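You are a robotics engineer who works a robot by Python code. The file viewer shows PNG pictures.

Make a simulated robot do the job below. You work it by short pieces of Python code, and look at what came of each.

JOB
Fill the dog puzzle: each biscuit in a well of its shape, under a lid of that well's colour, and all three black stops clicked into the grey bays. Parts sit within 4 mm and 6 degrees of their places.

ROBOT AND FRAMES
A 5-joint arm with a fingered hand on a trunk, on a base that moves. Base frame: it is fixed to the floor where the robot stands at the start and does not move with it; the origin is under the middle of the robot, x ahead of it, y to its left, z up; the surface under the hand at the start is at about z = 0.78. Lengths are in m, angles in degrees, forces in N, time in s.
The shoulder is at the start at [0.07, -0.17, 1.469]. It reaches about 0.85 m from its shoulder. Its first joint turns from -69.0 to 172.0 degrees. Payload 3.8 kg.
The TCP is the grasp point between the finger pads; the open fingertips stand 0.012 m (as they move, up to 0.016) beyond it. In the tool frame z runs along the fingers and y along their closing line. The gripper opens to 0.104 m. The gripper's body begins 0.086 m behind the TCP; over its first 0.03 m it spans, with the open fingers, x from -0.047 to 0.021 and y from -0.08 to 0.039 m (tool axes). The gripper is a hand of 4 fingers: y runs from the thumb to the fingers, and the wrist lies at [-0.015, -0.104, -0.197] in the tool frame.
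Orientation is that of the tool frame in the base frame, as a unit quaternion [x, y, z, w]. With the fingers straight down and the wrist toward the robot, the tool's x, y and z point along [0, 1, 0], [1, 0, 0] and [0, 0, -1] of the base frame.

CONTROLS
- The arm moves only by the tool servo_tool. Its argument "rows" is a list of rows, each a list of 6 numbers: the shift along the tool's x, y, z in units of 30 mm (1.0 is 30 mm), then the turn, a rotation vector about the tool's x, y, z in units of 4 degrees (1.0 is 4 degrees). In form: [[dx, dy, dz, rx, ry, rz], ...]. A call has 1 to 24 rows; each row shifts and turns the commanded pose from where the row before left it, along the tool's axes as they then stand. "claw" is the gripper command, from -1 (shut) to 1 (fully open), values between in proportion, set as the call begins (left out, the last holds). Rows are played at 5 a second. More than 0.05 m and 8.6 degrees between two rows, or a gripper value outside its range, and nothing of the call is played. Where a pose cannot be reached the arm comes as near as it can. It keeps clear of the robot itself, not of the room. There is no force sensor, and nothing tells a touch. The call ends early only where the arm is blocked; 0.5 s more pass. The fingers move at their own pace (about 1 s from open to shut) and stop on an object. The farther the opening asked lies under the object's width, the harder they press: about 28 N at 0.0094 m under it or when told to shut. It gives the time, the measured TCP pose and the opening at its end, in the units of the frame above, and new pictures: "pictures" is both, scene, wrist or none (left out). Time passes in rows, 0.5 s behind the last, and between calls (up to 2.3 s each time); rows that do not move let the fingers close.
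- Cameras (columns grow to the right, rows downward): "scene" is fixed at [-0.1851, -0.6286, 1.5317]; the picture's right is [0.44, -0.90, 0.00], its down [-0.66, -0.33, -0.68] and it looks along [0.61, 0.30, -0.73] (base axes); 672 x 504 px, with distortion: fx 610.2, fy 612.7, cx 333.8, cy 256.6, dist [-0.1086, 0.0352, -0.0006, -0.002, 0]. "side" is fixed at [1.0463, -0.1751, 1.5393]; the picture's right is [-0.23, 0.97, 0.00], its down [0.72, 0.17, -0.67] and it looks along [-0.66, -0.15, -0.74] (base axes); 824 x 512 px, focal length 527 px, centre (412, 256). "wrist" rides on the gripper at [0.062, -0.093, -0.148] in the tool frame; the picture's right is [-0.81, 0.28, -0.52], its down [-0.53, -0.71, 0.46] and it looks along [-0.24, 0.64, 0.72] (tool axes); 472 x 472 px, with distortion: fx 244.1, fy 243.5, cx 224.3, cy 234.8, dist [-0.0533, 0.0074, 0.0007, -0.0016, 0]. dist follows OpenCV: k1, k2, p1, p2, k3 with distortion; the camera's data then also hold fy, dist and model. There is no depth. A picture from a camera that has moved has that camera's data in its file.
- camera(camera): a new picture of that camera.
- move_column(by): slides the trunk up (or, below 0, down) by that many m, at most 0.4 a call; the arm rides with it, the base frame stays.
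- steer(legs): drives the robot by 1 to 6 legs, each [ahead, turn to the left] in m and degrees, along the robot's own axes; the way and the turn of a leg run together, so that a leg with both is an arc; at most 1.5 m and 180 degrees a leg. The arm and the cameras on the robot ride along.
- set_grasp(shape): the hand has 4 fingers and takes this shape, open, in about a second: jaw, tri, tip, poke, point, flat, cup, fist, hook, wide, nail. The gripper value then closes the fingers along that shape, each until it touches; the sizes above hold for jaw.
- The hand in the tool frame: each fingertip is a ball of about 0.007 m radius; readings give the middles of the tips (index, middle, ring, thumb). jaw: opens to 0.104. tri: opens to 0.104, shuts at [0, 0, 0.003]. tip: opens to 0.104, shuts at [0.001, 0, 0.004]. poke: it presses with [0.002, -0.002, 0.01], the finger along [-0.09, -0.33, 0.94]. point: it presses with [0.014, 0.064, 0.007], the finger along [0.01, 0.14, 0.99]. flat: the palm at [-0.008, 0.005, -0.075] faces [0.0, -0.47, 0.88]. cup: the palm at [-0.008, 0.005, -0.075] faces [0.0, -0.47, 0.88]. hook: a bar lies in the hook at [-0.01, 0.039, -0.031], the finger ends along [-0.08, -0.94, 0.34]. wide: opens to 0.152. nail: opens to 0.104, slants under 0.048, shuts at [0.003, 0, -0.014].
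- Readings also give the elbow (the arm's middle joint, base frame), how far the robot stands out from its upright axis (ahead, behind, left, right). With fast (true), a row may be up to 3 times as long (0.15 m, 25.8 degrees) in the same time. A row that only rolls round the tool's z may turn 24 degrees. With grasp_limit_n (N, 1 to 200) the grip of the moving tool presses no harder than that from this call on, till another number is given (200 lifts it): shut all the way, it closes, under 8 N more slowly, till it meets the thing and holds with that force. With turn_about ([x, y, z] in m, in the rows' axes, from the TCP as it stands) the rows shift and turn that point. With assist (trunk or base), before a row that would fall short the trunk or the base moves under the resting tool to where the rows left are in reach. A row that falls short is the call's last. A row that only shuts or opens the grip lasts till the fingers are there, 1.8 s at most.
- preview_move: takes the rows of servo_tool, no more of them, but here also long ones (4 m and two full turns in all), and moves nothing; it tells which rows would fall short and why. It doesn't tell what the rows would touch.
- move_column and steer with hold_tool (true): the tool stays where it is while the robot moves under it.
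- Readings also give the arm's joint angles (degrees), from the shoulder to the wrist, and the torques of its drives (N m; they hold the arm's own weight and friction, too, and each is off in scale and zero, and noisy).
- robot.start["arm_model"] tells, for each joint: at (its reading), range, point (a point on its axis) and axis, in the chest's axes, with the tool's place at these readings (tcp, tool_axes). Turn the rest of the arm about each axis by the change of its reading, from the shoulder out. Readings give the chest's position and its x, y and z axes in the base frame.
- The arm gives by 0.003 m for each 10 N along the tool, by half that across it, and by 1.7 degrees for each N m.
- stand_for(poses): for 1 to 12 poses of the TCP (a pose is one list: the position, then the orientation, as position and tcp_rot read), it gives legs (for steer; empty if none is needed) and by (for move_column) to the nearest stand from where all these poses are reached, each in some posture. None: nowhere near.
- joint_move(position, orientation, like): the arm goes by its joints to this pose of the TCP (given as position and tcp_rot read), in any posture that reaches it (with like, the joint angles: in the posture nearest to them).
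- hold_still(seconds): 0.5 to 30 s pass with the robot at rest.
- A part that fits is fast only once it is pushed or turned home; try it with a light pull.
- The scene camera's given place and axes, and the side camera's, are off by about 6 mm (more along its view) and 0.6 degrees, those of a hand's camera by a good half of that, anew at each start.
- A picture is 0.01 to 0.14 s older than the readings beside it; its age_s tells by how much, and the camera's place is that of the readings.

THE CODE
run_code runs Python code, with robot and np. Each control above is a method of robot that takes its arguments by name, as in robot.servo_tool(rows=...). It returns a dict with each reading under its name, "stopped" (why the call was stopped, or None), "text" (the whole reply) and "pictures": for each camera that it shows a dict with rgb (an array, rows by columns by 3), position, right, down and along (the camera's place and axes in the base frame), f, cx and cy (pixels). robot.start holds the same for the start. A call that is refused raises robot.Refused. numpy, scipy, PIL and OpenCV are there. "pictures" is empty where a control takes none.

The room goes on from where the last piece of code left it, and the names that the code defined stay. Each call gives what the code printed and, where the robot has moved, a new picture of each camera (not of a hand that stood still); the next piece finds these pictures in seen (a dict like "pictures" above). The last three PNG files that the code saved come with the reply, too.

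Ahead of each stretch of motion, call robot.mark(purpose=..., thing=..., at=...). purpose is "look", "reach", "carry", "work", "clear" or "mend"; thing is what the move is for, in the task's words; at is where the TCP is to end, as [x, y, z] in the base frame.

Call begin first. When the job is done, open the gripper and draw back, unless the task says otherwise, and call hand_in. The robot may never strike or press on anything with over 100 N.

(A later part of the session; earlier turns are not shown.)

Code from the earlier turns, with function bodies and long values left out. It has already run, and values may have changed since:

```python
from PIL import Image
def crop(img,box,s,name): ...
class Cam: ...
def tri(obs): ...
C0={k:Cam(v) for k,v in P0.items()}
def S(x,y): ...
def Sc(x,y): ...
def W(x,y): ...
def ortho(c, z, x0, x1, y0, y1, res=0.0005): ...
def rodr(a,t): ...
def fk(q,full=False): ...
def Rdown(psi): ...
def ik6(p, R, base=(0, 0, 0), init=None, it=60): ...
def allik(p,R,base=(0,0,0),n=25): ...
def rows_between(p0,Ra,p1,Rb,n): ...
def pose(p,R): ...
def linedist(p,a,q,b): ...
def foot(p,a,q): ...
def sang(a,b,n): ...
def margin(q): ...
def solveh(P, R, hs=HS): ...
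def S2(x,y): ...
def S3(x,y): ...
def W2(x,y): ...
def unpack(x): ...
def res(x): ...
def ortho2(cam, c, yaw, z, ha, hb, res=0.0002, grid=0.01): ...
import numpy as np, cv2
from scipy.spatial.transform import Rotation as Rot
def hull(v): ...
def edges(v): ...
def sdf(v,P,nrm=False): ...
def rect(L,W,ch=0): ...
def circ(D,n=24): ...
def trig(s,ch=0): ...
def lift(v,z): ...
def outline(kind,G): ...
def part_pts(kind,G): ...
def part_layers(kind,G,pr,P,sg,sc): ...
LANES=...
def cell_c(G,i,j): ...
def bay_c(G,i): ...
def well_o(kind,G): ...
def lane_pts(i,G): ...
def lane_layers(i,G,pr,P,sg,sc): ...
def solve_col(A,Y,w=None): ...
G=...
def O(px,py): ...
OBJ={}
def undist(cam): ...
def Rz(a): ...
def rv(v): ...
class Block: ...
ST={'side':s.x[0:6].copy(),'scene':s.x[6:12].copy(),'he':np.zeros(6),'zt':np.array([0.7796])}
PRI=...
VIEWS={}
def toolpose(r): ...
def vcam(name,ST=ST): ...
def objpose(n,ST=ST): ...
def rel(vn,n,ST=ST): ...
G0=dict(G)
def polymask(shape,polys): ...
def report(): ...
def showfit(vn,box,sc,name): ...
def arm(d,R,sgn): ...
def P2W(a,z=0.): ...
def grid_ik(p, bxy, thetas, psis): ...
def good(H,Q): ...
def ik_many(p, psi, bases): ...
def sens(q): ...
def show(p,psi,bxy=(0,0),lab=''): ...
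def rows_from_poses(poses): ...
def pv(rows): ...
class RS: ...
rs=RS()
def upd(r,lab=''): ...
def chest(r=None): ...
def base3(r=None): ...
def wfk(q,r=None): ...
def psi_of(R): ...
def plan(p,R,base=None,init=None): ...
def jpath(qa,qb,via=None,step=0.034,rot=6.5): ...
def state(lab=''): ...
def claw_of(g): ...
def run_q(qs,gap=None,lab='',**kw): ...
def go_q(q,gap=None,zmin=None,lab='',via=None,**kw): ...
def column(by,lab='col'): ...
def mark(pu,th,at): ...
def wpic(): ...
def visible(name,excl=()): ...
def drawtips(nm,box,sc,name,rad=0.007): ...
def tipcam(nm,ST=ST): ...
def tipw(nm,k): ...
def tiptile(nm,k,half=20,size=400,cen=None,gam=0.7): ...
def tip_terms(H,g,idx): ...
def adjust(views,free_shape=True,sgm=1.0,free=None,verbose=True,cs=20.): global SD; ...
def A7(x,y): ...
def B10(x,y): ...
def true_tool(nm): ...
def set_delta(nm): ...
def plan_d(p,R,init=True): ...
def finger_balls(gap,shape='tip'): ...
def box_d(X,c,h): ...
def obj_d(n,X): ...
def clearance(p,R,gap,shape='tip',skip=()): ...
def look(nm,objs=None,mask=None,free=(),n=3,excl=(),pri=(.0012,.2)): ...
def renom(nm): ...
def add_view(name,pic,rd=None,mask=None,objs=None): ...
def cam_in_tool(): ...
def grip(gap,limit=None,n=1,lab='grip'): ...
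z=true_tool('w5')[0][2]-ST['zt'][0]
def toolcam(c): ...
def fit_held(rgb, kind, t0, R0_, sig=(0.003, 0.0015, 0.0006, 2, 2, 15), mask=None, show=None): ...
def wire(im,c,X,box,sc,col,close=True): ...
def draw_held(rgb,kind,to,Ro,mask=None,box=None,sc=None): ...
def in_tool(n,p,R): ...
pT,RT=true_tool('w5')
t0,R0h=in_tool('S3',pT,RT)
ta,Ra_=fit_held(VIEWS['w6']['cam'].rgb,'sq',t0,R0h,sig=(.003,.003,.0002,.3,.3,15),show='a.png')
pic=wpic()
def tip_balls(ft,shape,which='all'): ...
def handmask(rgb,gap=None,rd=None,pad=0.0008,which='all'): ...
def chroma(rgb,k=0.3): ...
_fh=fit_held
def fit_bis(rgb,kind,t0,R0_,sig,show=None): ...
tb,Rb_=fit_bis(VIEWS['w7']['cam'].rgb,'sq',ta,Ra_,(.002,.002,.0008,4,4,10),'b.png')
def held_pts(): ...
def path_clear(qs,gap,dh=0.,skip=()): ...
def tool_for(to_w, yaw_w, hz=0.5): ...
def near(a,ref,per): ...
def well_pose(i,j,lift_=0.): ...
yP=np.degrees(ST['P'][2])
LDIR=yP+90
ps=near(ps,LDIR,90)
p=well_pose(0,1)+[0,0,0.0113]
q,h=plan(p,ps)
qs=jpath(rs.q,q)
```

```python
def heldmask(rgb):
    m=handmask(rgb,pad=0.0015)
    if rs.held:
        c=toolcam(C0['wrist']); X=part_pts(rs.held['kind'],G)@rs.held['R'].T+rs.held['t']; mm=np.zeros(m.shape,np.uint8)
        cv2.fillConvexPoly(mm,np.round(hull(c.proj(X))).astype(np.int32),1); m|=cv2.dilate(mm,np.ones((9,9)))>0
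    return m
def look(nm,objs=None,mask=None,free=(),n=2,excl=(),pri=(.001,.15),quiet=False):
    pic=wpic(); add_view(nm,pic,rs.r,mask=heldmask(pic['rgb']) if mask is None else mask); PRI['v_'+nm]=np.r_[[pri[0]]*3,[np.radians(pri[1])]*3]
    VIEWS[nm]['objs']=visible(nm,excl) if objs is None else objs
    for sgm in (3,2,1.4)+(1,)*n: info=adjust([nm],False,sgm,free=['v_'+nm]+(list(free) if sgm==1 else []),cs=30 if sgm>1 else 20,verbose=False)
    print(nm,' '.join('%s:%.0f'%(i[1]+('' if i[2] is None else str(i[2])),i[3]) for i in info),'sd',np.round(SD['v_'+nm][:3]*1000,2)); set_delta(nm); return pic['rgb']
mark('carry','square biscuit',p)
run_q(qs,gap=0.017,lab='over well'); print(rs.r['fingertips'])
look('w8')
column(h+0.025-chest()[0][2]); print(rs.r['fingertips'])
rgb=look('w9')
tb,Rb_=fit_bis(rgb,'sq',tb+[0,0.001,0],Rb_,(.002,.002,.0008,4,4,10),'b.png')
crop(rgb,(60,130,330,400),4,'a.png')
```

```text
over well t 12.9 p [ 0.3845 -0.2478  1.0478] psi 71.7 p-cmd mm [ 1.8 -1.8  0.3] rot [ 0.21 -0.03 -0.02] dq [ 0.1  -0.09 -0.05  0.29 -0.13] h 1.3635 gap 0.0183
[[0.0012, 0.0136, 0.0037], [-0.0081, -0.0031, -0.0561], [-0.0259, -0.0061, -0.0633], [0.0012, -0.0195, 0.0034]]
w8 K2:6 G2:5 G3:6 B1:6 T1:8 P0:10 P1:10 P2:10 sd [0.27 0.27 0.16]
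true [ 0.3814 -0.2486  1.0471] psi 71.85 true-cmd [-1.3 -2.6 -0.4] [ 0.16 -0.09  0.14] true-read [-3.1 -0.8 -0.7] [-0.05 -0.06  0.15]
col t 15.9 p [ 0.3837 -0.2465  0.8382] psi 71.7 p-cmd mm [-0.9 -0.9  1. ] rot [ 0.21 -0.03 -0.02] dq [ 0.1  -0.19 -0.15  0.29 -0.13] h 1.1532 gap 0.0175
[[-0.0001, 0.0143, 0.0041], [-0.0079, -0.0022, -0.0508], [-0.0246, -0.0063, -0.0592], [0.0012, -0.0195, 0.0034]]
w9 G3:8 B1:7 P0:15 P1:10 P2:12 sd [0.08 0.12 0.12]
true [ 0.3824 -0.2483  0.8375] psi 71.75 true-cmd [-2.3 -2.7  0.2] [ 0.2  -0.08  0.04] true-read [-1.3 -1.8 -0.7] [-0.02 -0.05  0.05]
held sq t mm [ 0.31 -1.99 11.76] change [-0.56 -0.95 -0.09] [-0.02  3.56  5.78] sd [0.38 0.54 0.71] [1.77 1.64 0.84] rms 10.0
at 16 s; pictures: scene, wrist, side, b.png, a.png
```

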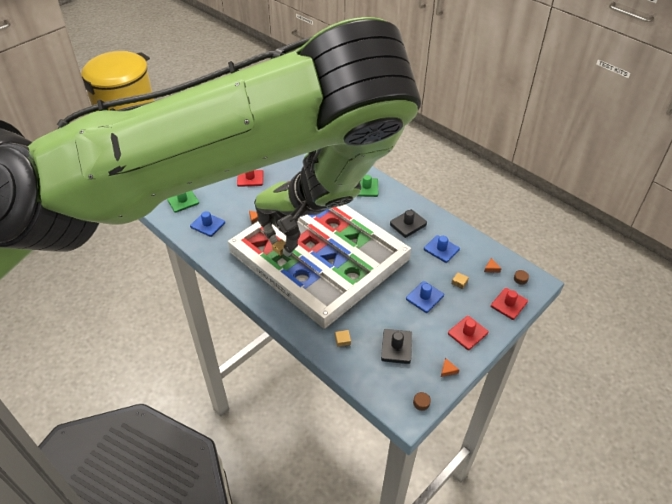

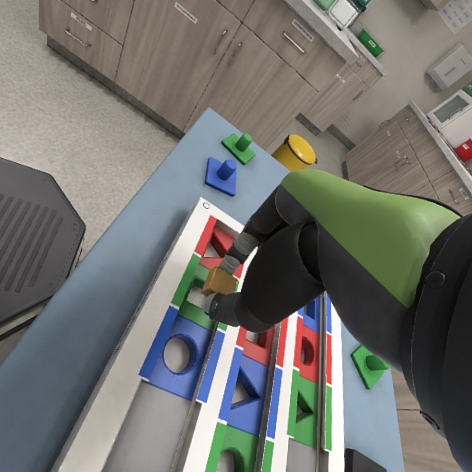

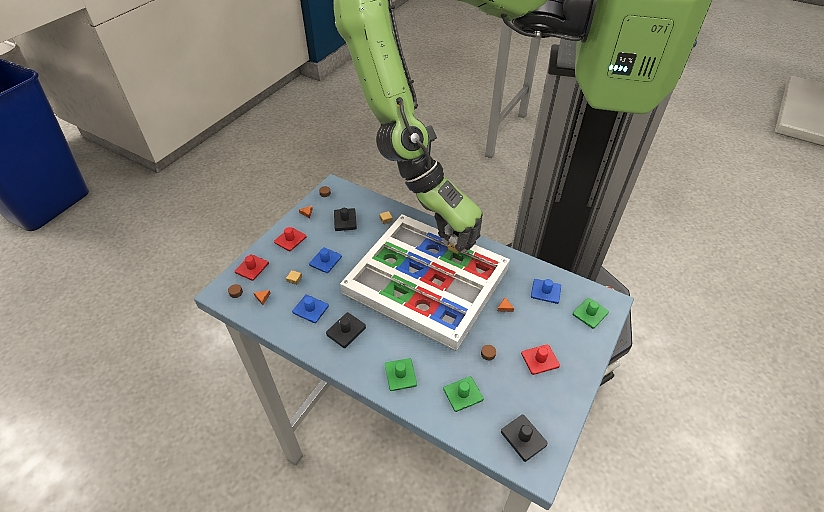

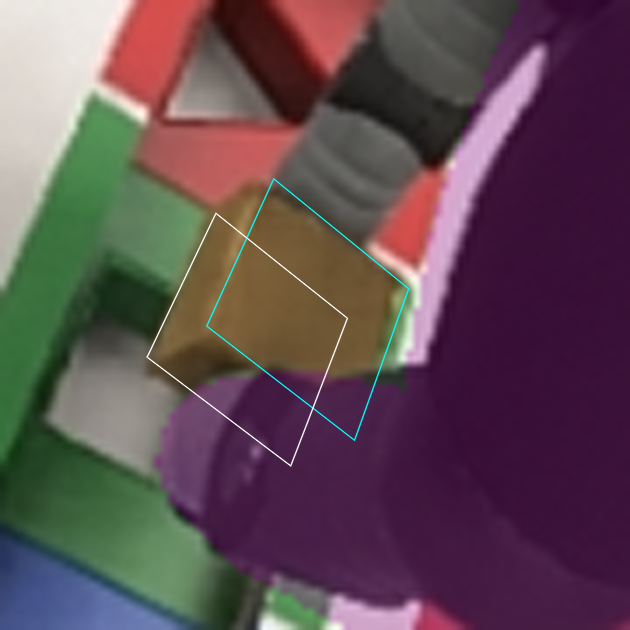

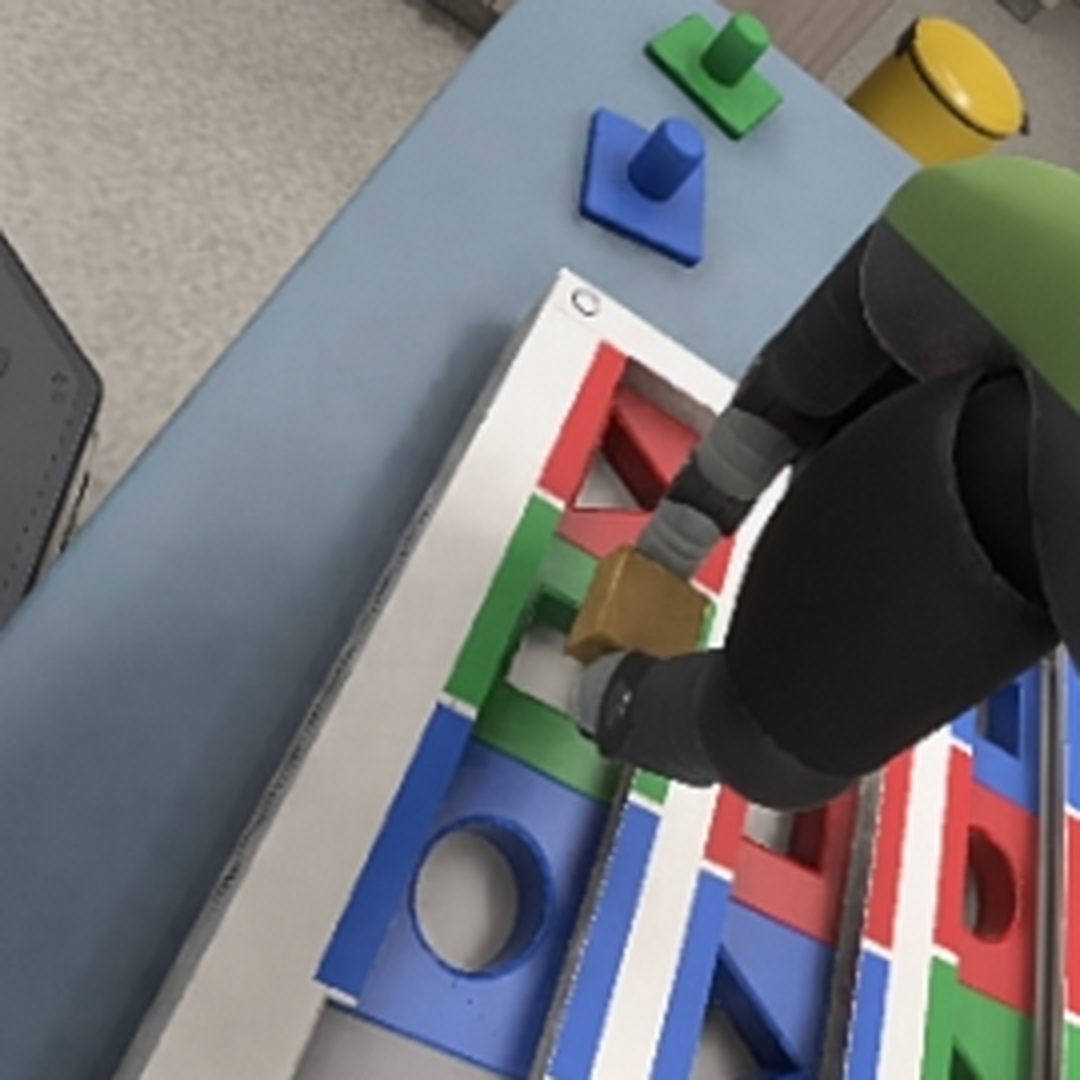

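```python
BV=['side0','scene0','w0','w1','w2','w4','w5','w8','w9']
for i in range(4): adjust(BV)
for k in ['he','zt','P']+['v_'+v for v in BV[2:]]: print(k,ST[k],SD[k])
print({k:round(G[k]*1000,2) for k in G}); set_delta('w9'); print(cam_in_tool()[0])
pT,RT=true_tool('w5'); t0,R0h=in_tool('S3',pT,RT); t0[1]=-0.002; print(t0)
tb,Rb_=fit_bis(VIEWS['w7']['cam'].rgb,'sq',t0,R0h,(.002,.001,.0005,3,3,10))
tb=tb+[0,-0.0003,0]; rs.held=dict(kind='sq',t=tb,R=Rb_)
Image.fromarray(np.hstack([draw_held(VIEWS[n]['cam'].rgb,'sq',tb,Rb_) for n in('w7','w8','w9')])).save('a.png')
showfit('w9',(90,190,350,472),3.5,'b.png')
```

```text
step 11.2 mean rms 8.1 117
step 5.3 mean rms 8.08 117
step 3.7 mean rms 8.09 117
step 3.3 mean rms 8.09 117
he [-0.0012  0.0023  0.0016  0.003   0.0096  0.0009] [0.0003 0.0003 0.0005 0.0013 0.0013 0.0017]
zt [0.7823] [0.0006]
P [ 0.4343 -0.2918 -0.3112] [0.0006 0.0006 0.0022]
v_w0 [-0.0012 -0.0001  0.0005  0.0013 -0.0015  0.0003] [0.0004 0.0004 0.0004 0.0009 0.001  0.0009]
v_w1 [-0.0002 -0.0009  0.0011  0.0025  0.0009 -0.0009] [0.0004 0.0004 0.0004 0.0009 0.0009 0.0009]
v_w2 [ 0.0013  0.0002 -0.0014  0.0004 -0.0014  0.001 ] [0.0004 0.0004 0.0004 0.0009 0.0009 0.0009]
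v_w4 [ 0.0005  0.0006 -0.     -0.0024  0.0003 -0.0017] [0.0004 0.0004 0.0004 0.0009 0.0009 0.0009]
v_w5 [ 0.0008  0.0019  0.0009 -0.0022  0.0013 -0.0014] [0.0004 0.0004 0.0004 0.0009 0.0009 0.0009]
v_w8 [-0.0017 -0.0002  0.0001 -0.0003 -0.0001  0.0019] [0.0006 0.0006 0.0005 0.001  0.0011 0.0009]
v_w9 [-0.0001 -0.0012 -0.001   0.0005  0.      0.0007] [0.0006 0.0005 0.0004 0.0009 0.001  0.0009]
{'lidL': 49.42, 'lidW': 43.49, 'lidC': 2.79, 'lidT': 4.37, 'lidH': 26.94, 'stL': 54.49, 'stW': 43.4, 'stC': 2.53, 'stT': 8.53, 'stH': 30.6, 'kD': 16.47, 'sq': 20.35, 'ci': 23.08, 'tr': 27.81, 'trC': 0.37, 'bT': 11.05, 'inL': 206.38, 'pitch': 62.01, 'cell': 50.22, 'bayW': 43.8, 'lipW': 32.96, 'chW': 44.0, 'strW': 50.22, 'strL': 47.82, 'top': 27.74, 'dF': 11.71, 'dM': 5.0, 'dW': 13.66, 'wsq': 23.84, 'wci': 27.12, 'wtr': 34.14, 'wtrO': -2.71}
true [ 0.3835 -0.2476  0.8372] psi 71.74 true-cmd [-1.1 -2.  -0. ] [ 0.24 -0.03  0.03] true-read [-0.2 -1.1 -1. ] [0.03 0.   0.04]
[ 0.0635 -0.0925 -0.1449]
[ 0.0002 -0.002   0.0111]
held sq t mm [ 0.58 -2.51 11.36] change [ 0.33 -0.09  0.36] [ 3.36  0.8  -0.13] sd [0.26 0.35 0.45] [0.9  0.94 0.57] rms 7.2
at 16 s; pictures: a.png, b.png
```

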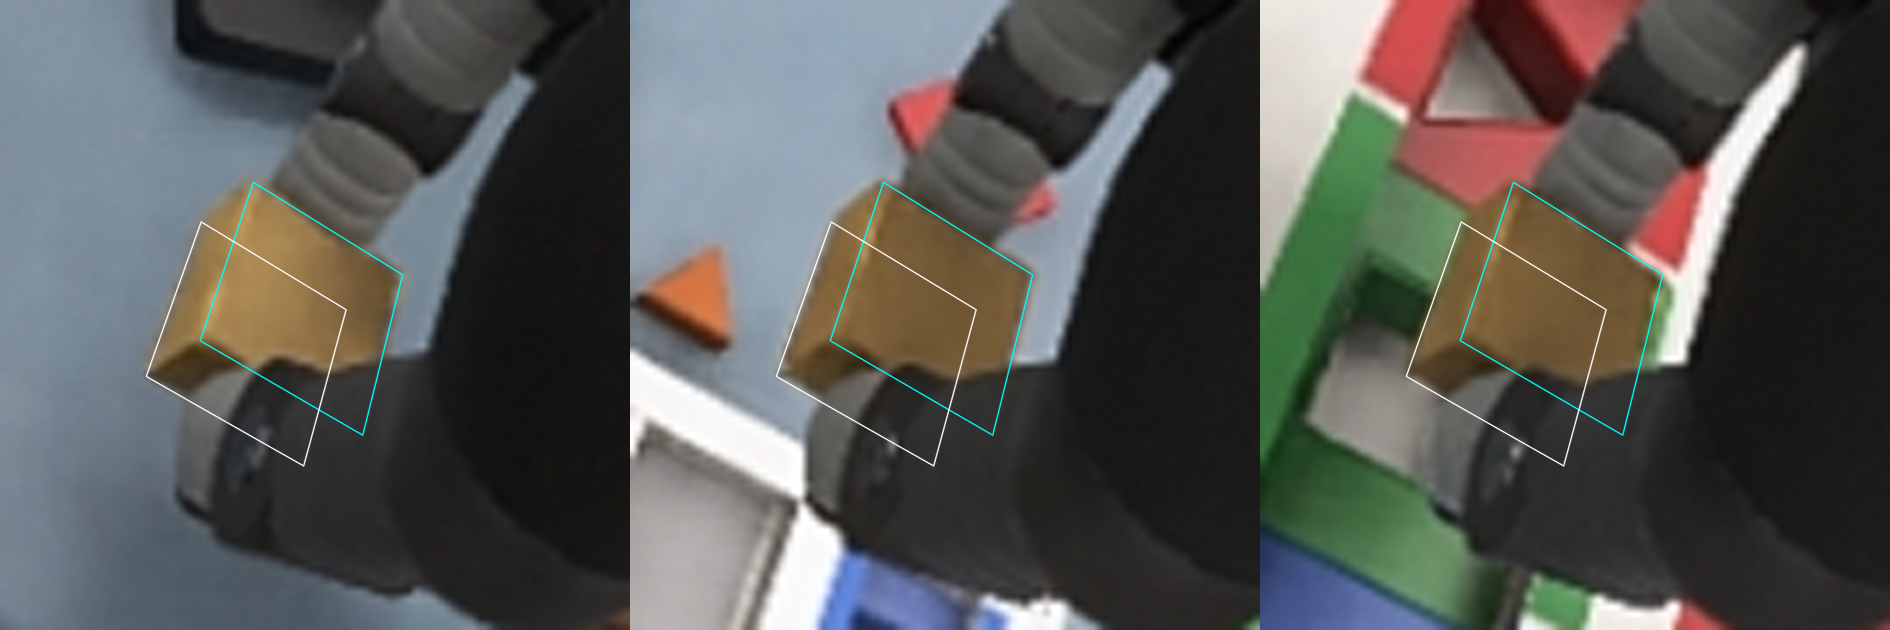

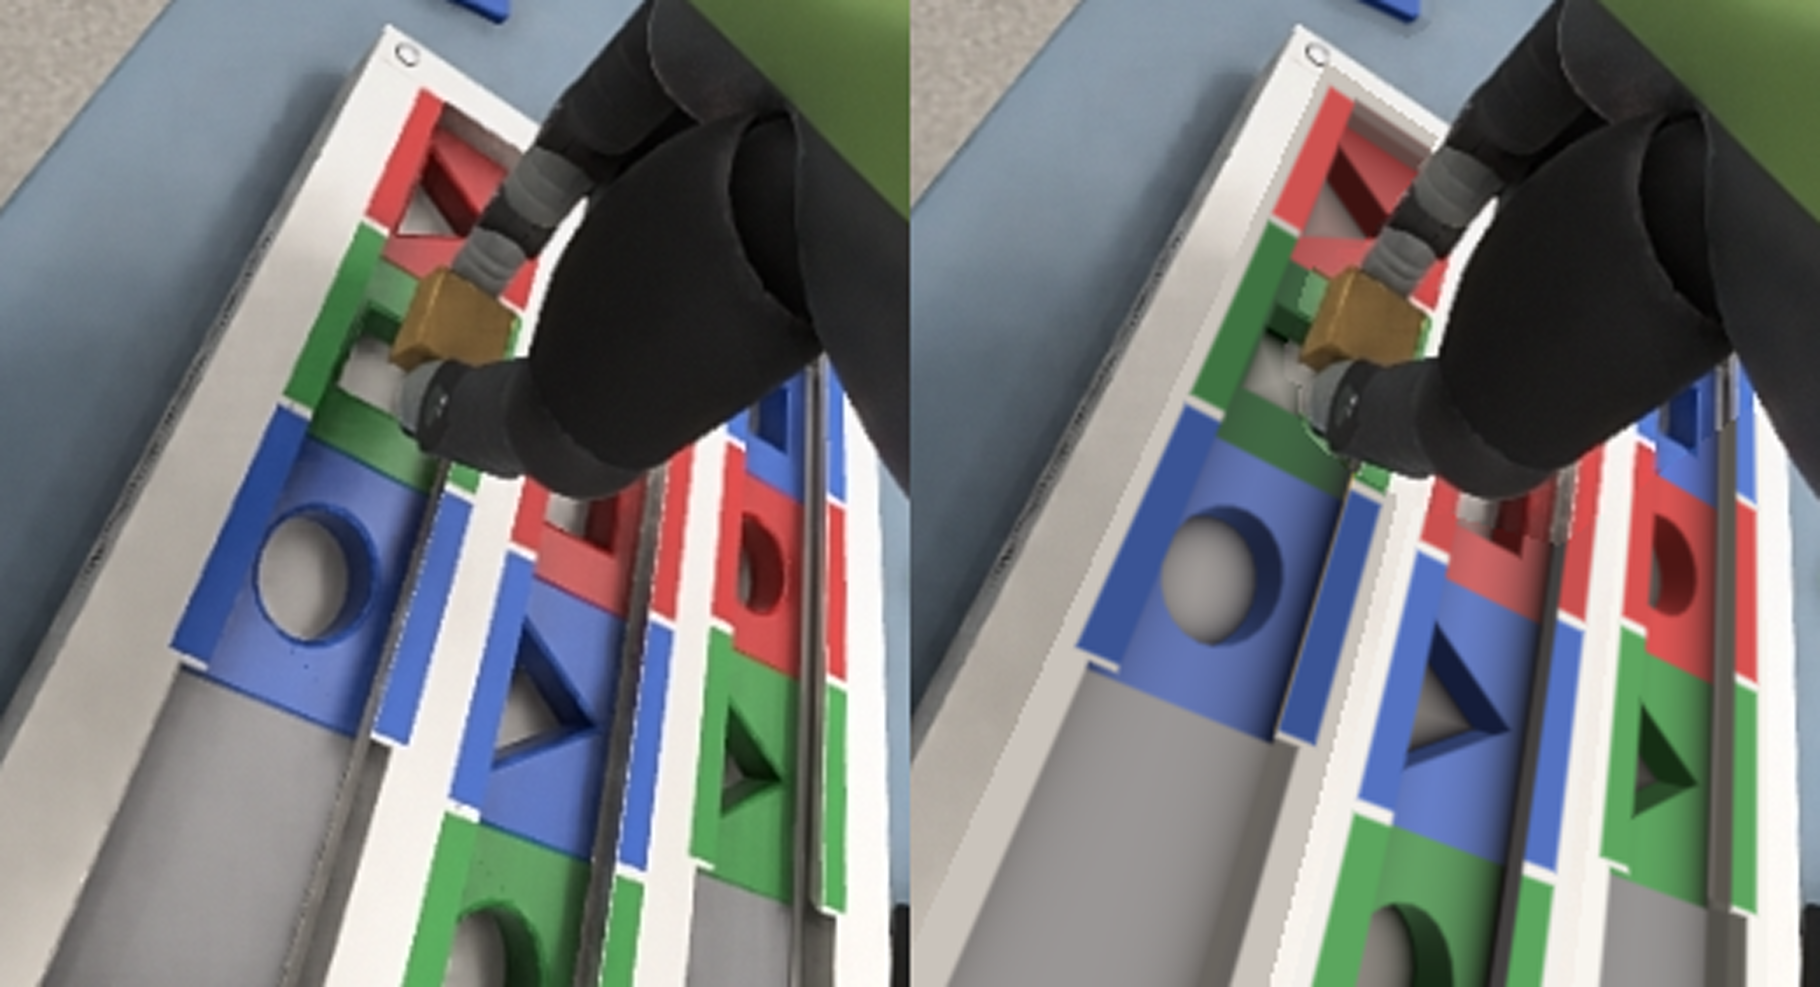

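```python
rs.held['t']=tb+[0,0.0003,0]
def upyaw(R): return np.degrees(np.arctan2(R[1,0]-R[0,1],R[0,0]+R[1,1]))
def nudge(p,ps,lab='centre',tol=0.0004,tola=0.6,gap=None):
    # correct sideways with the arm, then go to the height with the trunk
    q,h=plan_d(p,ps); by=h-chest()[0][2]; pc,Rc=wfk(rs.q); pn=pc+rs.dp
    e=np.array(p)[:2]-pn[:2]; ea=(ps if np.isscalar(ps) else psi_of(ps))-psi_of(rs.dR@Rc); print('correction mm',np.round(e*1000,2),'deg %.2f'%ea)
    if np.linalg.norm(e)>tol or abs(ea)>tola: go_q(q,lab=lab,gap=gap)
    else: by=p[2]-pn[2]
    return by
def held_world(nm):
    p,R=true_tool(nm); h=rs.held; t=outline(h['kind'],G)[1]; Ro=R@h['R']; return p+R@(h['t']+h['R']@[0,0,t/2])-[0,0,t/2],upyaw(Ro),Ro
def held_err(nm,tgt,yaw,per):
    c,y,Ro=held_world(nm); e=objpose('P')[0].T@(c-tgt); ey=near(y-yaw,0,per)
    print('held - target (across, along, up) mm',np.round(e*1000,2),'yaw %.2f'%ey,'tilt %.1f'%np.degrees(np.arccos(Ro[2,2]))); return e,ey
yP=np.degrees(ST['P'][2]); LDIR=yP+90
def place_pose(tgt,yaw,per,ref):
    h=rs.held; ps=near(yaw-upyaw(Rdown(0)@h['R']),ref,per) if per else ref; R=Rdown(ps)
    t=outline(h['kind'],G)[1]; return np.array(tgt)+[0,0,t/2]-R@(h['t']+h['R']@[0,0,t/2]),ps
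tgt=well_pose(0,1); held_err('w9',tgt,yP,90)
p,ps=place_pose(tgt,yP,90,LDIR); p[2]=tgt[2]+0.0122; print(p,ps,clearance(p,ps,0.026))
mark('carry','square biscuit',p)
column(nudge(p,ps))
rgb=look('w10'); e,ey=held_err('w10',tgt,yP,90)
def draw_well(nm,i,j,box=(170,230,280,340),sc=6):
    c=vcam(nm); box=np.array(box); im=draw_held(c.rgb,rs.held['kind'],rs.held['t'],rs.held['R'],box=tuple(box),sc=sc) if rs.held else cv2.resize(c.rgb[box[1]:box[3],box[0]:box[2]],None,fx=sc,fy=sc,interpolation=cv2.INTER_CUBIC)
    Ro,to=objpose('P'); o=well_o(LANES[i]['wells'][j],G)+cell_c(G,i,j) if j is not None else rect(G['bayW'],bay_c(G,i)[1])+bay_c(G,i)[0]
    wire(im,c,lift(o,G['top']-(G['dF'] if j is not None else 0))@Ro.T+to,box,sc,(255,0,255)); return im
Image.fromarray(draw_well('w10',0,1)).save('a.png')
```

```text
held - target (across, along, up) mm [-0.4  -3.49 27.51] yaw -0.16 tilt 3.1
[ 0.385  -0.2444  0.8105] 71.90167762907998 [(1.2, 'P'), (78.2, 'T1')]
correction mm [1.45 3.23] deg 0.16
centre t 16.6 p [ 0.3857 -0.2427  0.8405] psi 71.6 p-cmd mm [ 0.5 -0.4  1.2] rot [ 0.47 -0.08 -0.29] dq [ 0.27 -0.33 -0.06  0.31  0.05] h 1.1502 gap 0.0165
col t 17.6 p [ 0.3859 -0.2433  0.81  ] psi 71.8 p-cmd mm [-0.2 -0.2 -0.6] rot [ 0.15  0.1  -0.07] dq [ 0.17 -0.13 -0.16  0.41  0.05] h 1.1214 gap 0.0182
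w10 G3:8 B1:8 P0:16 P1:10 P2:12 sd [0.06 0.1  0.1 ]
true [ 0.3847 -0.2439  0.811 ] psi 71.78 true-cmd [-1.4 -0.8  0.4] [ 0.18  0.04 -0.09] true-read [-1.2 -0.6  1. ] [ 0.03 -0.06 -0.03]
held - target (across, along, up) mm [-0.45  0.36  1.29] yaw -0.12 tilt 3.5
at 18 s; pictures: scene, wrist, side, a.png
```

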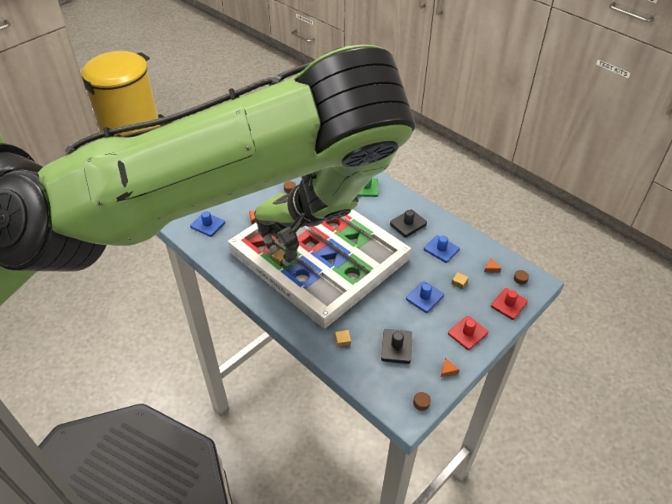

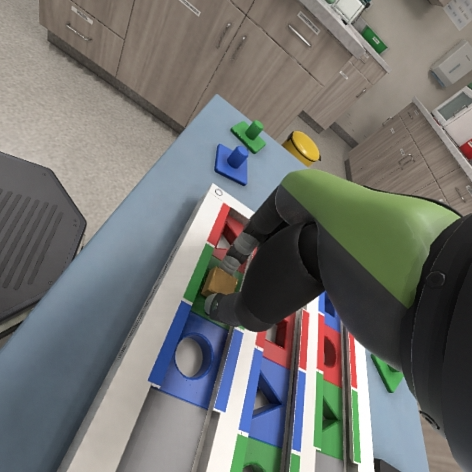

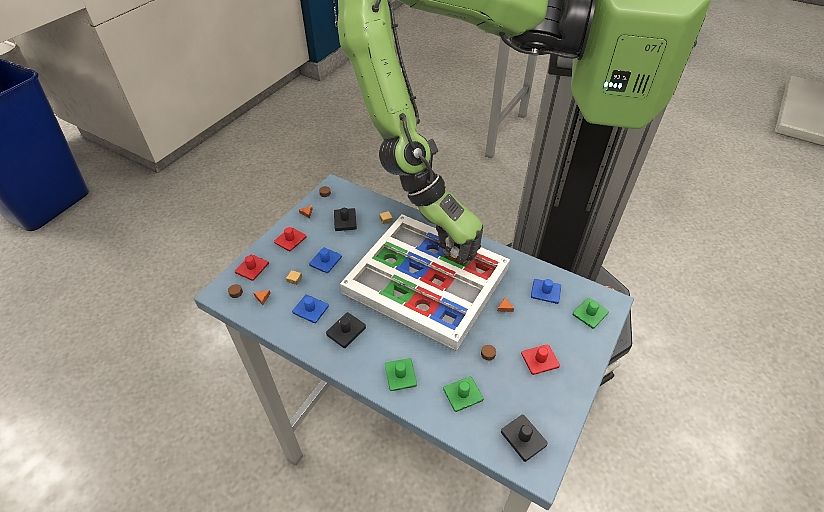

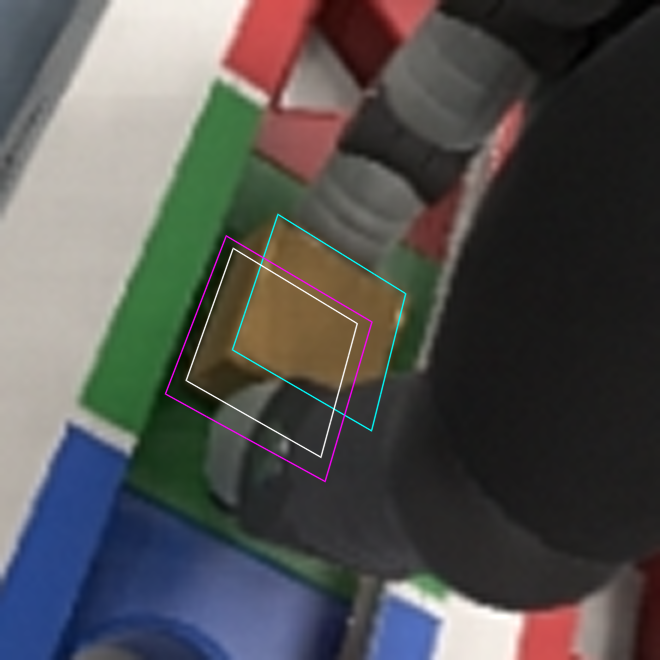

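```python
mark('clear','square biscuit',p)
grip(0.027); rs.held=None
rgb=look('w11'); Image.fromarray(draw_well('w11',0,1)).save('a.png')
def options(p,psis,gap,skip,base=None):
    base=base3() if base is None else base
    for ps in psis:
        H,Q=ik_many(p,ps,[base])
        if np.isnan(H[0]): continue
        print('psi %.0f h %.3f margin %.0f elbow %.0f sens %.1f'%(ps,H[0],margin(Q[0]),Q[0][2],np.linalg.norm(sens(Q[0])[:2])),clearance(p,ps,gap,rs.r['shape'],skip=skip))
zt=ST['zt'][0]
print('C3'); options(np.r_[ST['C3'][:2],zt+0.012],range(-20,60,10),0.036,['C3'])
print('w00'); options(well_pose(0,0,0.0122),range(45,100,9),0.029,[])
print('C2'); options(np.r_[ST['C2'][:2],zt+0.012],range(-20,30,5),0.036,['C2'])
print('w12'); options(well_pose(1,2,0.0122),range(36,100,9),0.029,[])
print('S2'); options(np.r_[ST['S2'][:2],zt+0.012],np.degrees(ST['S2'][2])+np.array([90,180]),0.030,['S2'])
```

```text
grip t 18.9 p [ 0.3857 -0.2433  0.81  ] psi 71.8 p-cmd mm [-0.2 -0.1 -0.7] rot [ 0.13  0.   -0.06] dq [ 0.17 -0.23 -0.06  0.21  0.05] h 1.1215 gap 0.0272
[-0.0001, 0.0182, 0.004] [-0.009, -0.0046, -0.0492] [0.0002, -0.0243, 0.0032]
w11 G3:9 B1:8 P0:17 P1:10 P2:12 sd [0.06 0.1  0.1 ]
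true [ 0.3844 -0.244   0.8104] psi 71.73 true-cmd [-1.5 -0.8 -0.3] [ 0.2  -0.07 -0.15] true-read [-1.3 -0.7  0.4] [ 0.07 -0.07 -0.08]
C3
psi -20 h 1.336 margin 17 elbow 84 sens 0.9 [(14.5, 'T3'), (50.0, 'K3')]
psi -10 h 1.327 margin 15 elbow 81 sens 0.8 [(15.1, 'T3'), (44.9, 'K3')]
psi 0 h 1.316 margin 13 elbow 79 sens 0.7 [(16.6, 'T3'), (39.8, 'K3')]
psi 10 h 1.303 margin 11 elbow 77 sens 0.7 [(18.9, 'T3'), (35.0, 'K3')]
psi 20 h 1.289 margin 9 elbow 75 sens 0.7 [(22.1, 'T3'), (30.8, 'K3')]
psi 30 h 1.274 margin 7 elbow 72 sens 0.7 [(26.0, 'T3'), (27.4, 'K3')]
psi 40 h 1.259 margin 4 elbow 70 sens 0.7 [(26.8, 'K3'), (30.6, 'T3')]
psi 50 h 1.245 margin 2 elbow 68 sens 0.8 [(29.0, 'K3'), (35.6, 'T3')]
w00
psi 45 h 1.192 margin 14 elbow 120 sens 1.0 [(-1.8, 'P'), (85.8, 'S2')]
psi 54 h 1.190 margin 13 elbow 117 sens 1.0 [(1.2, 'P'), (86.7, 'S2')]
psi 63 h 1.185 margin 12 elbow 115 sens 1.0 [(1.2, 'P'), (88.2, 'S2')]
psi 72 h 1.180 margin 12 elbow 112 sens 1.1 [(1.2, 'P'), (90.3, 'S2')]
psi 81 h 1.175 margin 11 elbow 109 sens 1.2 [(1.2, 'P'), (92.9, 'S2')]
psi 90 h 1.170 margin 10 elbow 107 sens 1.3 [(1.2, 'P'), (95.9, 'S2')]
psi 99 h 1.168 margin 8 elbow 105 sens 1.4 [(-1.7, 'P'), (99.1, 'S2')]
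C2
psi -20 h 1.092 margin 3 elbow 59 sens 1.4 [(4.1, 'R2'), (25.4, 'T2')]
psi -15 h 1.072 margin 6 elbow 58 sens 1.6 [(4.0, 'R2'), (26.9, 'T2')]
psi -10 h 1.051 margin 9 elbow 56 sens 1.8 [(4.0, 'R2'), (28.3, 'T2')]
psi -5 h 1.028 margin 11 elbow 53 sens 2.3 [(4.2, 'R2'), (29.5, 'T2')]
psi 0 h 1.000 margin 13 elbow 50 sens 2.9 [(4.6, 'R2'), (30.9, 'T2')]
psi 5 h 0.961 margin 15 elbow 44 sens 4.6 [(5.2, 'R2'), (32.9, 'T2')]
w12
psi 36 h 1.193 margin 15 elbow 107 sens 0.9 [(-4.9, 'P'), (77.1, 'S2')]
psi 45 h 1.187 margin 14 elbow 104 sens 1.0 [(-2.7, 'P'), (74.4, 'B3')]
psi 54 h 1.180 margin 14 elbow 101 sens 1.0 [(-4.0, 'P'), (71.3, 'B3')]
psi 63 h 1.171 margin 13 elbow 98 sens 1.1 [(-4.7, 'P'), (68.4, 'B3')]
psi 72 h 1.162 margin 12 elbow 95 sens 1.2 [(-4.9, 'P'), (65.7, 'B3')]
psi 81 h 1.154 margin 11 elbow 92 sens 1.3 [(-4.7, 'P'), (64.6, 'B3')]
psi 90 h 1.149 margin 9 elbow 89 sens 1.4 [(-4.0, 'P'), (65.2, 'B3')]
psi 99 h 1.148 margin 7 elbow 87 sens 1.4 [(-2.8, 'P'), (66.3, 'B3')]
S2
psi -54 h 1.279 margin 23 elbow 121 sens 1.2 [(16.3, 'P'), (26.6, 'K3')]
psi 36 h 1.267 margin 6 elbow 102 sens 0.6 [(-2.1, 'P'), (46.6, 'K3')]
at 19 s; pictures: scene, wrist, side, a.png
```

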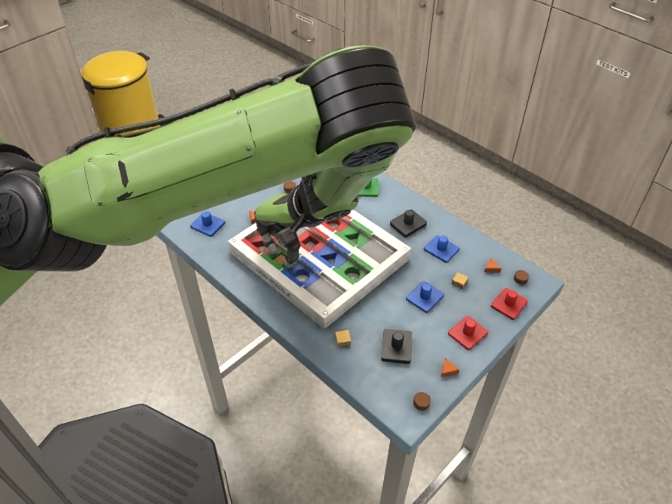

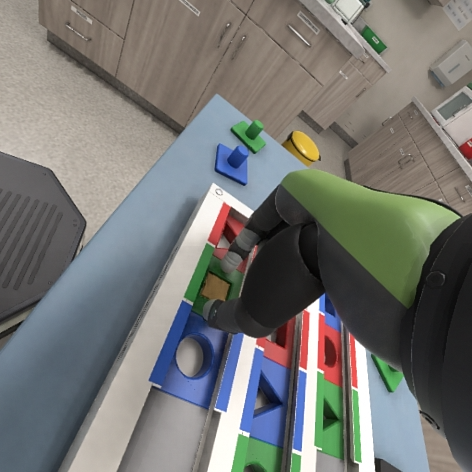

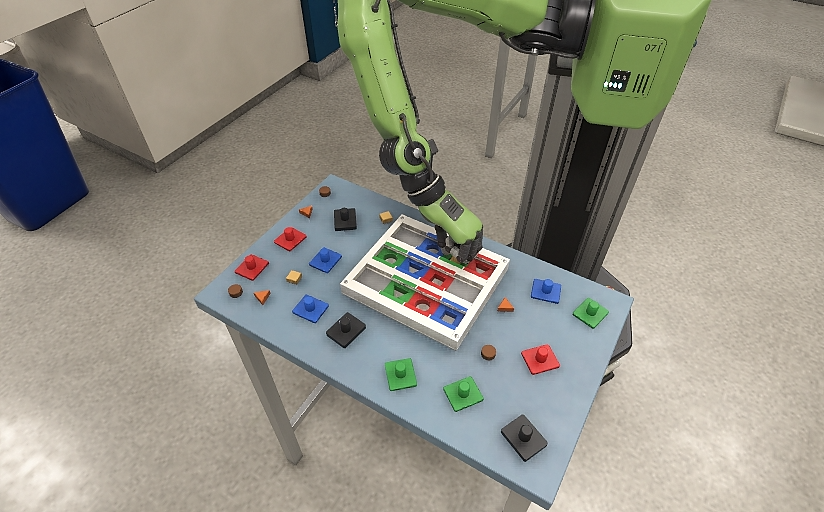

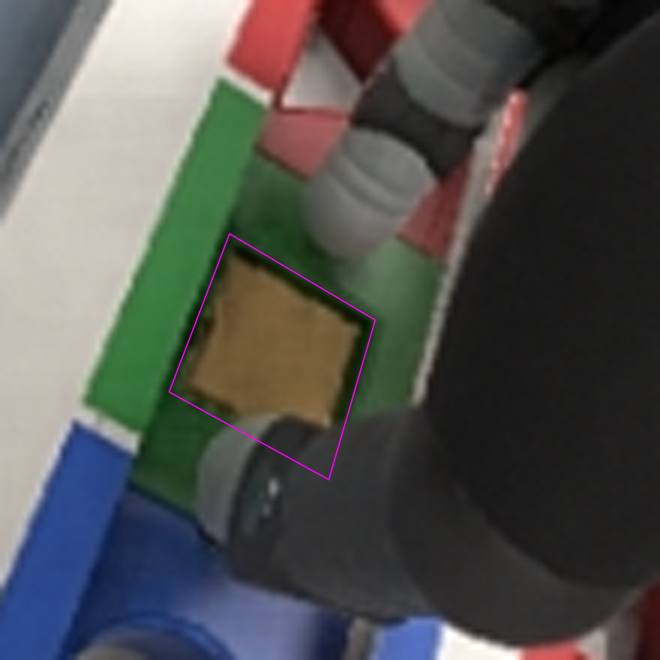

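```python
def chest(r=None):
    r=r or rs.r; R=np.array(r['chest axes']).T; b=r['robot x, y, heading']; a=np.arctan2(R[1,0]-R[0,1],R[0,0]+R[1,1])
    return np.array([b[0],b[1],1.4877-r['trunk travel left (down, up)'][1]]),Rz(a)
for nm in ['w1','w2','w4','w5','w8','w9','w10','w11']:
    rd=VIEWS[nm]['rd']; q=[l[1] for l in rs.log if l[2]['t']==rd['t']][0]; p_,R_=true_tool(nm); pc,Rc=wfk(q,rd)
    print(nm,np.round((p_-pc)*1000,1),np.round(np.degrees(Rot.from_matrix(R_@Rc.T).as_rotvec()),2),'read',np.round((np.array(rd['position'])-pc)*1000,1))
rs.nv=11; rs.dp0=np.array([-0.0003,-0.0005,0.0002])
def see(**kw):
    rs.nv+=1; rs.view='w%d'%rs.nv; return look(rs.view,**kw)
def state(lab=''):
    r=rs.r; p,R=toolpose(r); pc,Rc=wfk(rs.q)
    print('[%s] t %.0f'%(lab,r['t']),p,'psi %.1f'%psi_of(R),'err',np.round((p-pc)*1000,1),'h %.3f'%chest()[0][2],'gap',r['finger_gap'])
def wfk_b(q,b,h): t,R=fk(q); Rb=Rz(np.radians(b[2])); return np.array([b[0],b[1],h])+Rb@t,Rb@R
def body_balls(gap): return np.vstack([finger_balls(gap,rs.r['shape']),held_pts(),[[-0.01,0,-0.055,0.014],[-0.028,0,-0.055,0.014],[-0.028,0.03,-0.04,0.012],[-0.01,0.03,-0.04,0.012]]])
def poses_clear(poses,gap,skip=()):
    B=body_balls(gap); X=np.vstack([p+B[:,:3]@R.T for p,R in poses]); r=np.tile(B[:,3],len(poses)); k=X[:,2]-r<ST['zt'][0]+0.1
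    if not k.any(): return 0.06,'high'
    X=X[k]; r=r[k]
    return min([((X[:,2]-r-ST['zt'][0]).min(),'table')]+[((obj_d(n,X)-r).min(),n) for n in OBJ if n not in skip and not OBJ[n].get('gone')])
def dense(qs): return np.vstack([np.linspace(a,b,3,endpoint=False) for a,b in zip(qs[:-1],qs[1:])]+[qs[-1]])
def base_path(b,legs):
    b=np.array(b,float); out=[b.copy()]
    for d,a in legs:
        n=int(max(abs(d)/0.01,abs(a)/1.0,1))
        for i in range(n):
            th=np.radians(b[2]+a/n/2); b=b+[d/n*np.cos(th),d/n*np.sin(th),a/n]; out.append(b.copy())
    return out
def need_lift(p,ps,gap,hover,legs=(),clear=0.015,minlift=0.02):
    h0=chest()[0][2]; bp=base_path(base3(),legs); q,h=plan(np.array(p)-rs.dp0,ps,bp[-1]); qs=jpath(rs.q,q); g=max(gap or 0,rs.r['finger_gap'])
    dh=max(minlift,h+hover-h0)
    while True:
        poses=[wfk_b(rs.q,b,h0+dh) for b in bp]+[wfk_b(x,bp[-1],h0+dh) for x in dense(qs)]
        c=poses_clear(poses,g)
        if c[0]>=clear+(0.008 if len(legs) else 0): break
        dh+=0.005
    assert h0+dh<1.487,('trunk too high',h0+dh); return dh
def steer(legs):
    r=upd(robot.steer(legs=[[float(a),float(b)] for a,b in legs]),'steer'); state('steer'); print('base',base3(),r['robot x, y, heading'])
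    if r.get('stopped'): raise RuntimeError(r['text'])
def swing(p,ps,gap,hover,legs=(),**kw):
    if len(legs): steer(legs)
    q,h=plan(np.array(p)-rs.dp0,ps); qs=jpath(rs.q,q); c=poses_clear([wfk(x) for x in dense(qs)],max(gap or 0,rs.r['finger_gap'])); assert c[0]>0.008,c
    run_q(qs,gap,'swing',**kw); by=h+hover-chest()[0][2]
    if by<-0.025: column(by)
NAME={'sq':'square biscuit','ci':'round biscuit','tr':'triangle biscuit','lid':'lid','stop':'black stop'}
def thing(n): return {'R':'red ','G':'green ','B':'blue '}.get(n[0],'')+NAME[OBJ[n]['kind']]
def pick_pose(n,ps):
    k=OBJ[n]['kind']; zt=ST['zt'][0]; c=np.r_[ST[n][:2],zt+0.0116]
    if k=='sq': ps=near(np.degrees(ST[n][2]),ps,90)
    if k=='tr':
        a=near(np.degrees(ST[n][2]),ps-90,120); ps=a+90; c[:2]+=0.0027*np.array([np.cos(np.radians(a)),np.sin(np.radians(a))])
    if k in('sq','ci','tr'): c+=Rdown(ps)@[0,0.001,0]
    return c,ps
WID={'sq':0.0203,'ci':0.023,'tr':0.017}
def fetch_bis(n,ps,legs=(),gap=None,last=None,hover=0.04):
    k=OBJ[n]['kind']; gap=gap or WID[k]+0.012+(0.005 if k=='tr' else 0); p,ps=pick_pose(n,ps); print(n,'clearance',clearance(p,ps,gap,skip=[n]))
    dh=need_lift(p,ps,gap,hover,legs); mark('clear',last or thing(n),wfk(rs.q)[0]+[0,0,dh]); column(dh)
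    mark('reach',thing(n),p); swing(p,ps,gap,hover,legs)
    see(); p,ps=pick_pose(n,ps); column(nudge(p,ps,tol=0.0012,tola=1.5))
    see(); pT,RT=true_tool(rs.view); t0,R0h=in_tool(n,pT,RT); print('part in tool',np.round(t0*1000,1),'yaw err',round(psi_of(RT)-ps,1)); return t0,R0h
def pinch_bis(n,t0,R0h,limit=8,under=0.004):
    k=OBJ[n]['kind']; grip(WID[k]-under,limit); rgb=wpic()['rgb']; ft=rs.r['fingertips']; t0=t0.copy(); t0[1]=0.5*t0[1]+0.5*(ft[0][1]+ft[3][1])/2
    t,R=fit_bis(rgb,k,t0,R0h,(.002,.002,.0002,1,1,0.01 if k=='ci' else 10),'a.png'); rs.held=dict(kind=k,t=t,R=R,n=n); OBJ[n]['gone']=True
t0,R0h=fetch_bis('C3',20,last='square biscuit')
if abs(t0[0])<0.002 and abs(t0[1])<0.004 and t0[2]<0.0132: pinch_bis('C3',t0,R0h)
```

```text
w1 [-1.  -0.8  0.1] [ 0.39 -0.03  0.04] read [-0.6 -0.2 -0.8]
w2 [-0.  -0.5 -0.5] [ 0.26 -0.33 -0.02] read [-1.6 -0.9  0.8]
w4 [-0.5  0.3  0.9] [-0.02 -0.23 -0.13] read [-0.9  0.1  0.8]
w5 [0.1 0.1 0. ] [-0.01 -0.18 -0.11] read [-0.4 -1.4 -0.9]
w8 [-1.2 -1.8 -0.8] [ 0.21 -0.04  0.09] read [ 0.6 -1.7 -0.9]
w9 [-0.4 -1.5  1.5] [ 0.25 -0.03  0.03] read [-0.2 -0.4  2.5]
w10 [-0.7 -1.   2.1] [ 0.19  0.04 -0.09] read [ 0.5 -0.5  1.1]
w11 [-0.9 -1.2  1.6] [ 0.21 -0.09 -0.15] read [ 0.3 -0.5  1.1]
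C3 clearance [(21.6, 'T3'), (30.3, 'K3')]
[col] t 22 [ 0.3858 -0.2432  1.0152] psi 71.9 err [ 0.4 -0.4 -1.7] h 1.328 gap 0.0296
[swing] t 25 [ 0.2477 -0.5518  0.8346] psi 20.0 err [-1.1  0.6  0.6] h 1.328 gap 0.0356
w12 K1:7 K3:8 G2:10 B2:6 B3:6 C3:5 S2:10 P0:10 P1:11 P2:12 sd [0.11 0.1  0.16]
true [ 0.2472 -0.5519  0.8352] psi 19.96 true-cmd [-1.7  0.5  1.2] [ 0.16 -0.14 -0.04] true-read [-0.5 -0.1  0.6] [-0.03 -0.01  0.01]
correction mm [ 1.37 -1.01] deg 0.04
[centre] t 26 [ 0.2514 -0.5536  0.8356] psi 20.1 err [ 1.2 -0.2  0.6] h 1.328 gap 0.0356
[col] t 27 [ 0.2522 -0.5528  0.7928] psi 19.8 err [ 2.   0.6 -0.2] h 1.286 gap 0.0356
w13 K3:8 B2:8 B3:6 C3:6 S2:11 P0:10 P1:12 P2:13 sd [0.1  0.11 0.14]
true [ 0.2487 -0.553   0.7944] psi 19.74 true-cmd [-1.5  0.4  1.5] [-0.17  0.15 -0.29] true-read [-3.5 -0.2  1.6] [-0.11  0.   -0.05]
part in tool [ 0.2 -1.1 12.1] yaw err -0.3
[grip] t 28 [ 0.2521 -0.5529  0.7928] psi 19.8 err [ 1.9  0.5 -0.2] h 1.286 gap 0.0208
[0.0001, 0.0168, 0.0039] [-0.0083, -0.0039, -0.053] [-0.0006, -0.0165, 0.0031]
held ci t mm [ 0.35  0.74 12.2 ] change [0.19 1.31 0.07] [ 0.72 -0.29  0.  ] sd [0.22 0.28 0.2 ] [0.74 0.71 0.01] rms 3.9
at 29 s; pictures: scene, wrist, side, a.png
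```

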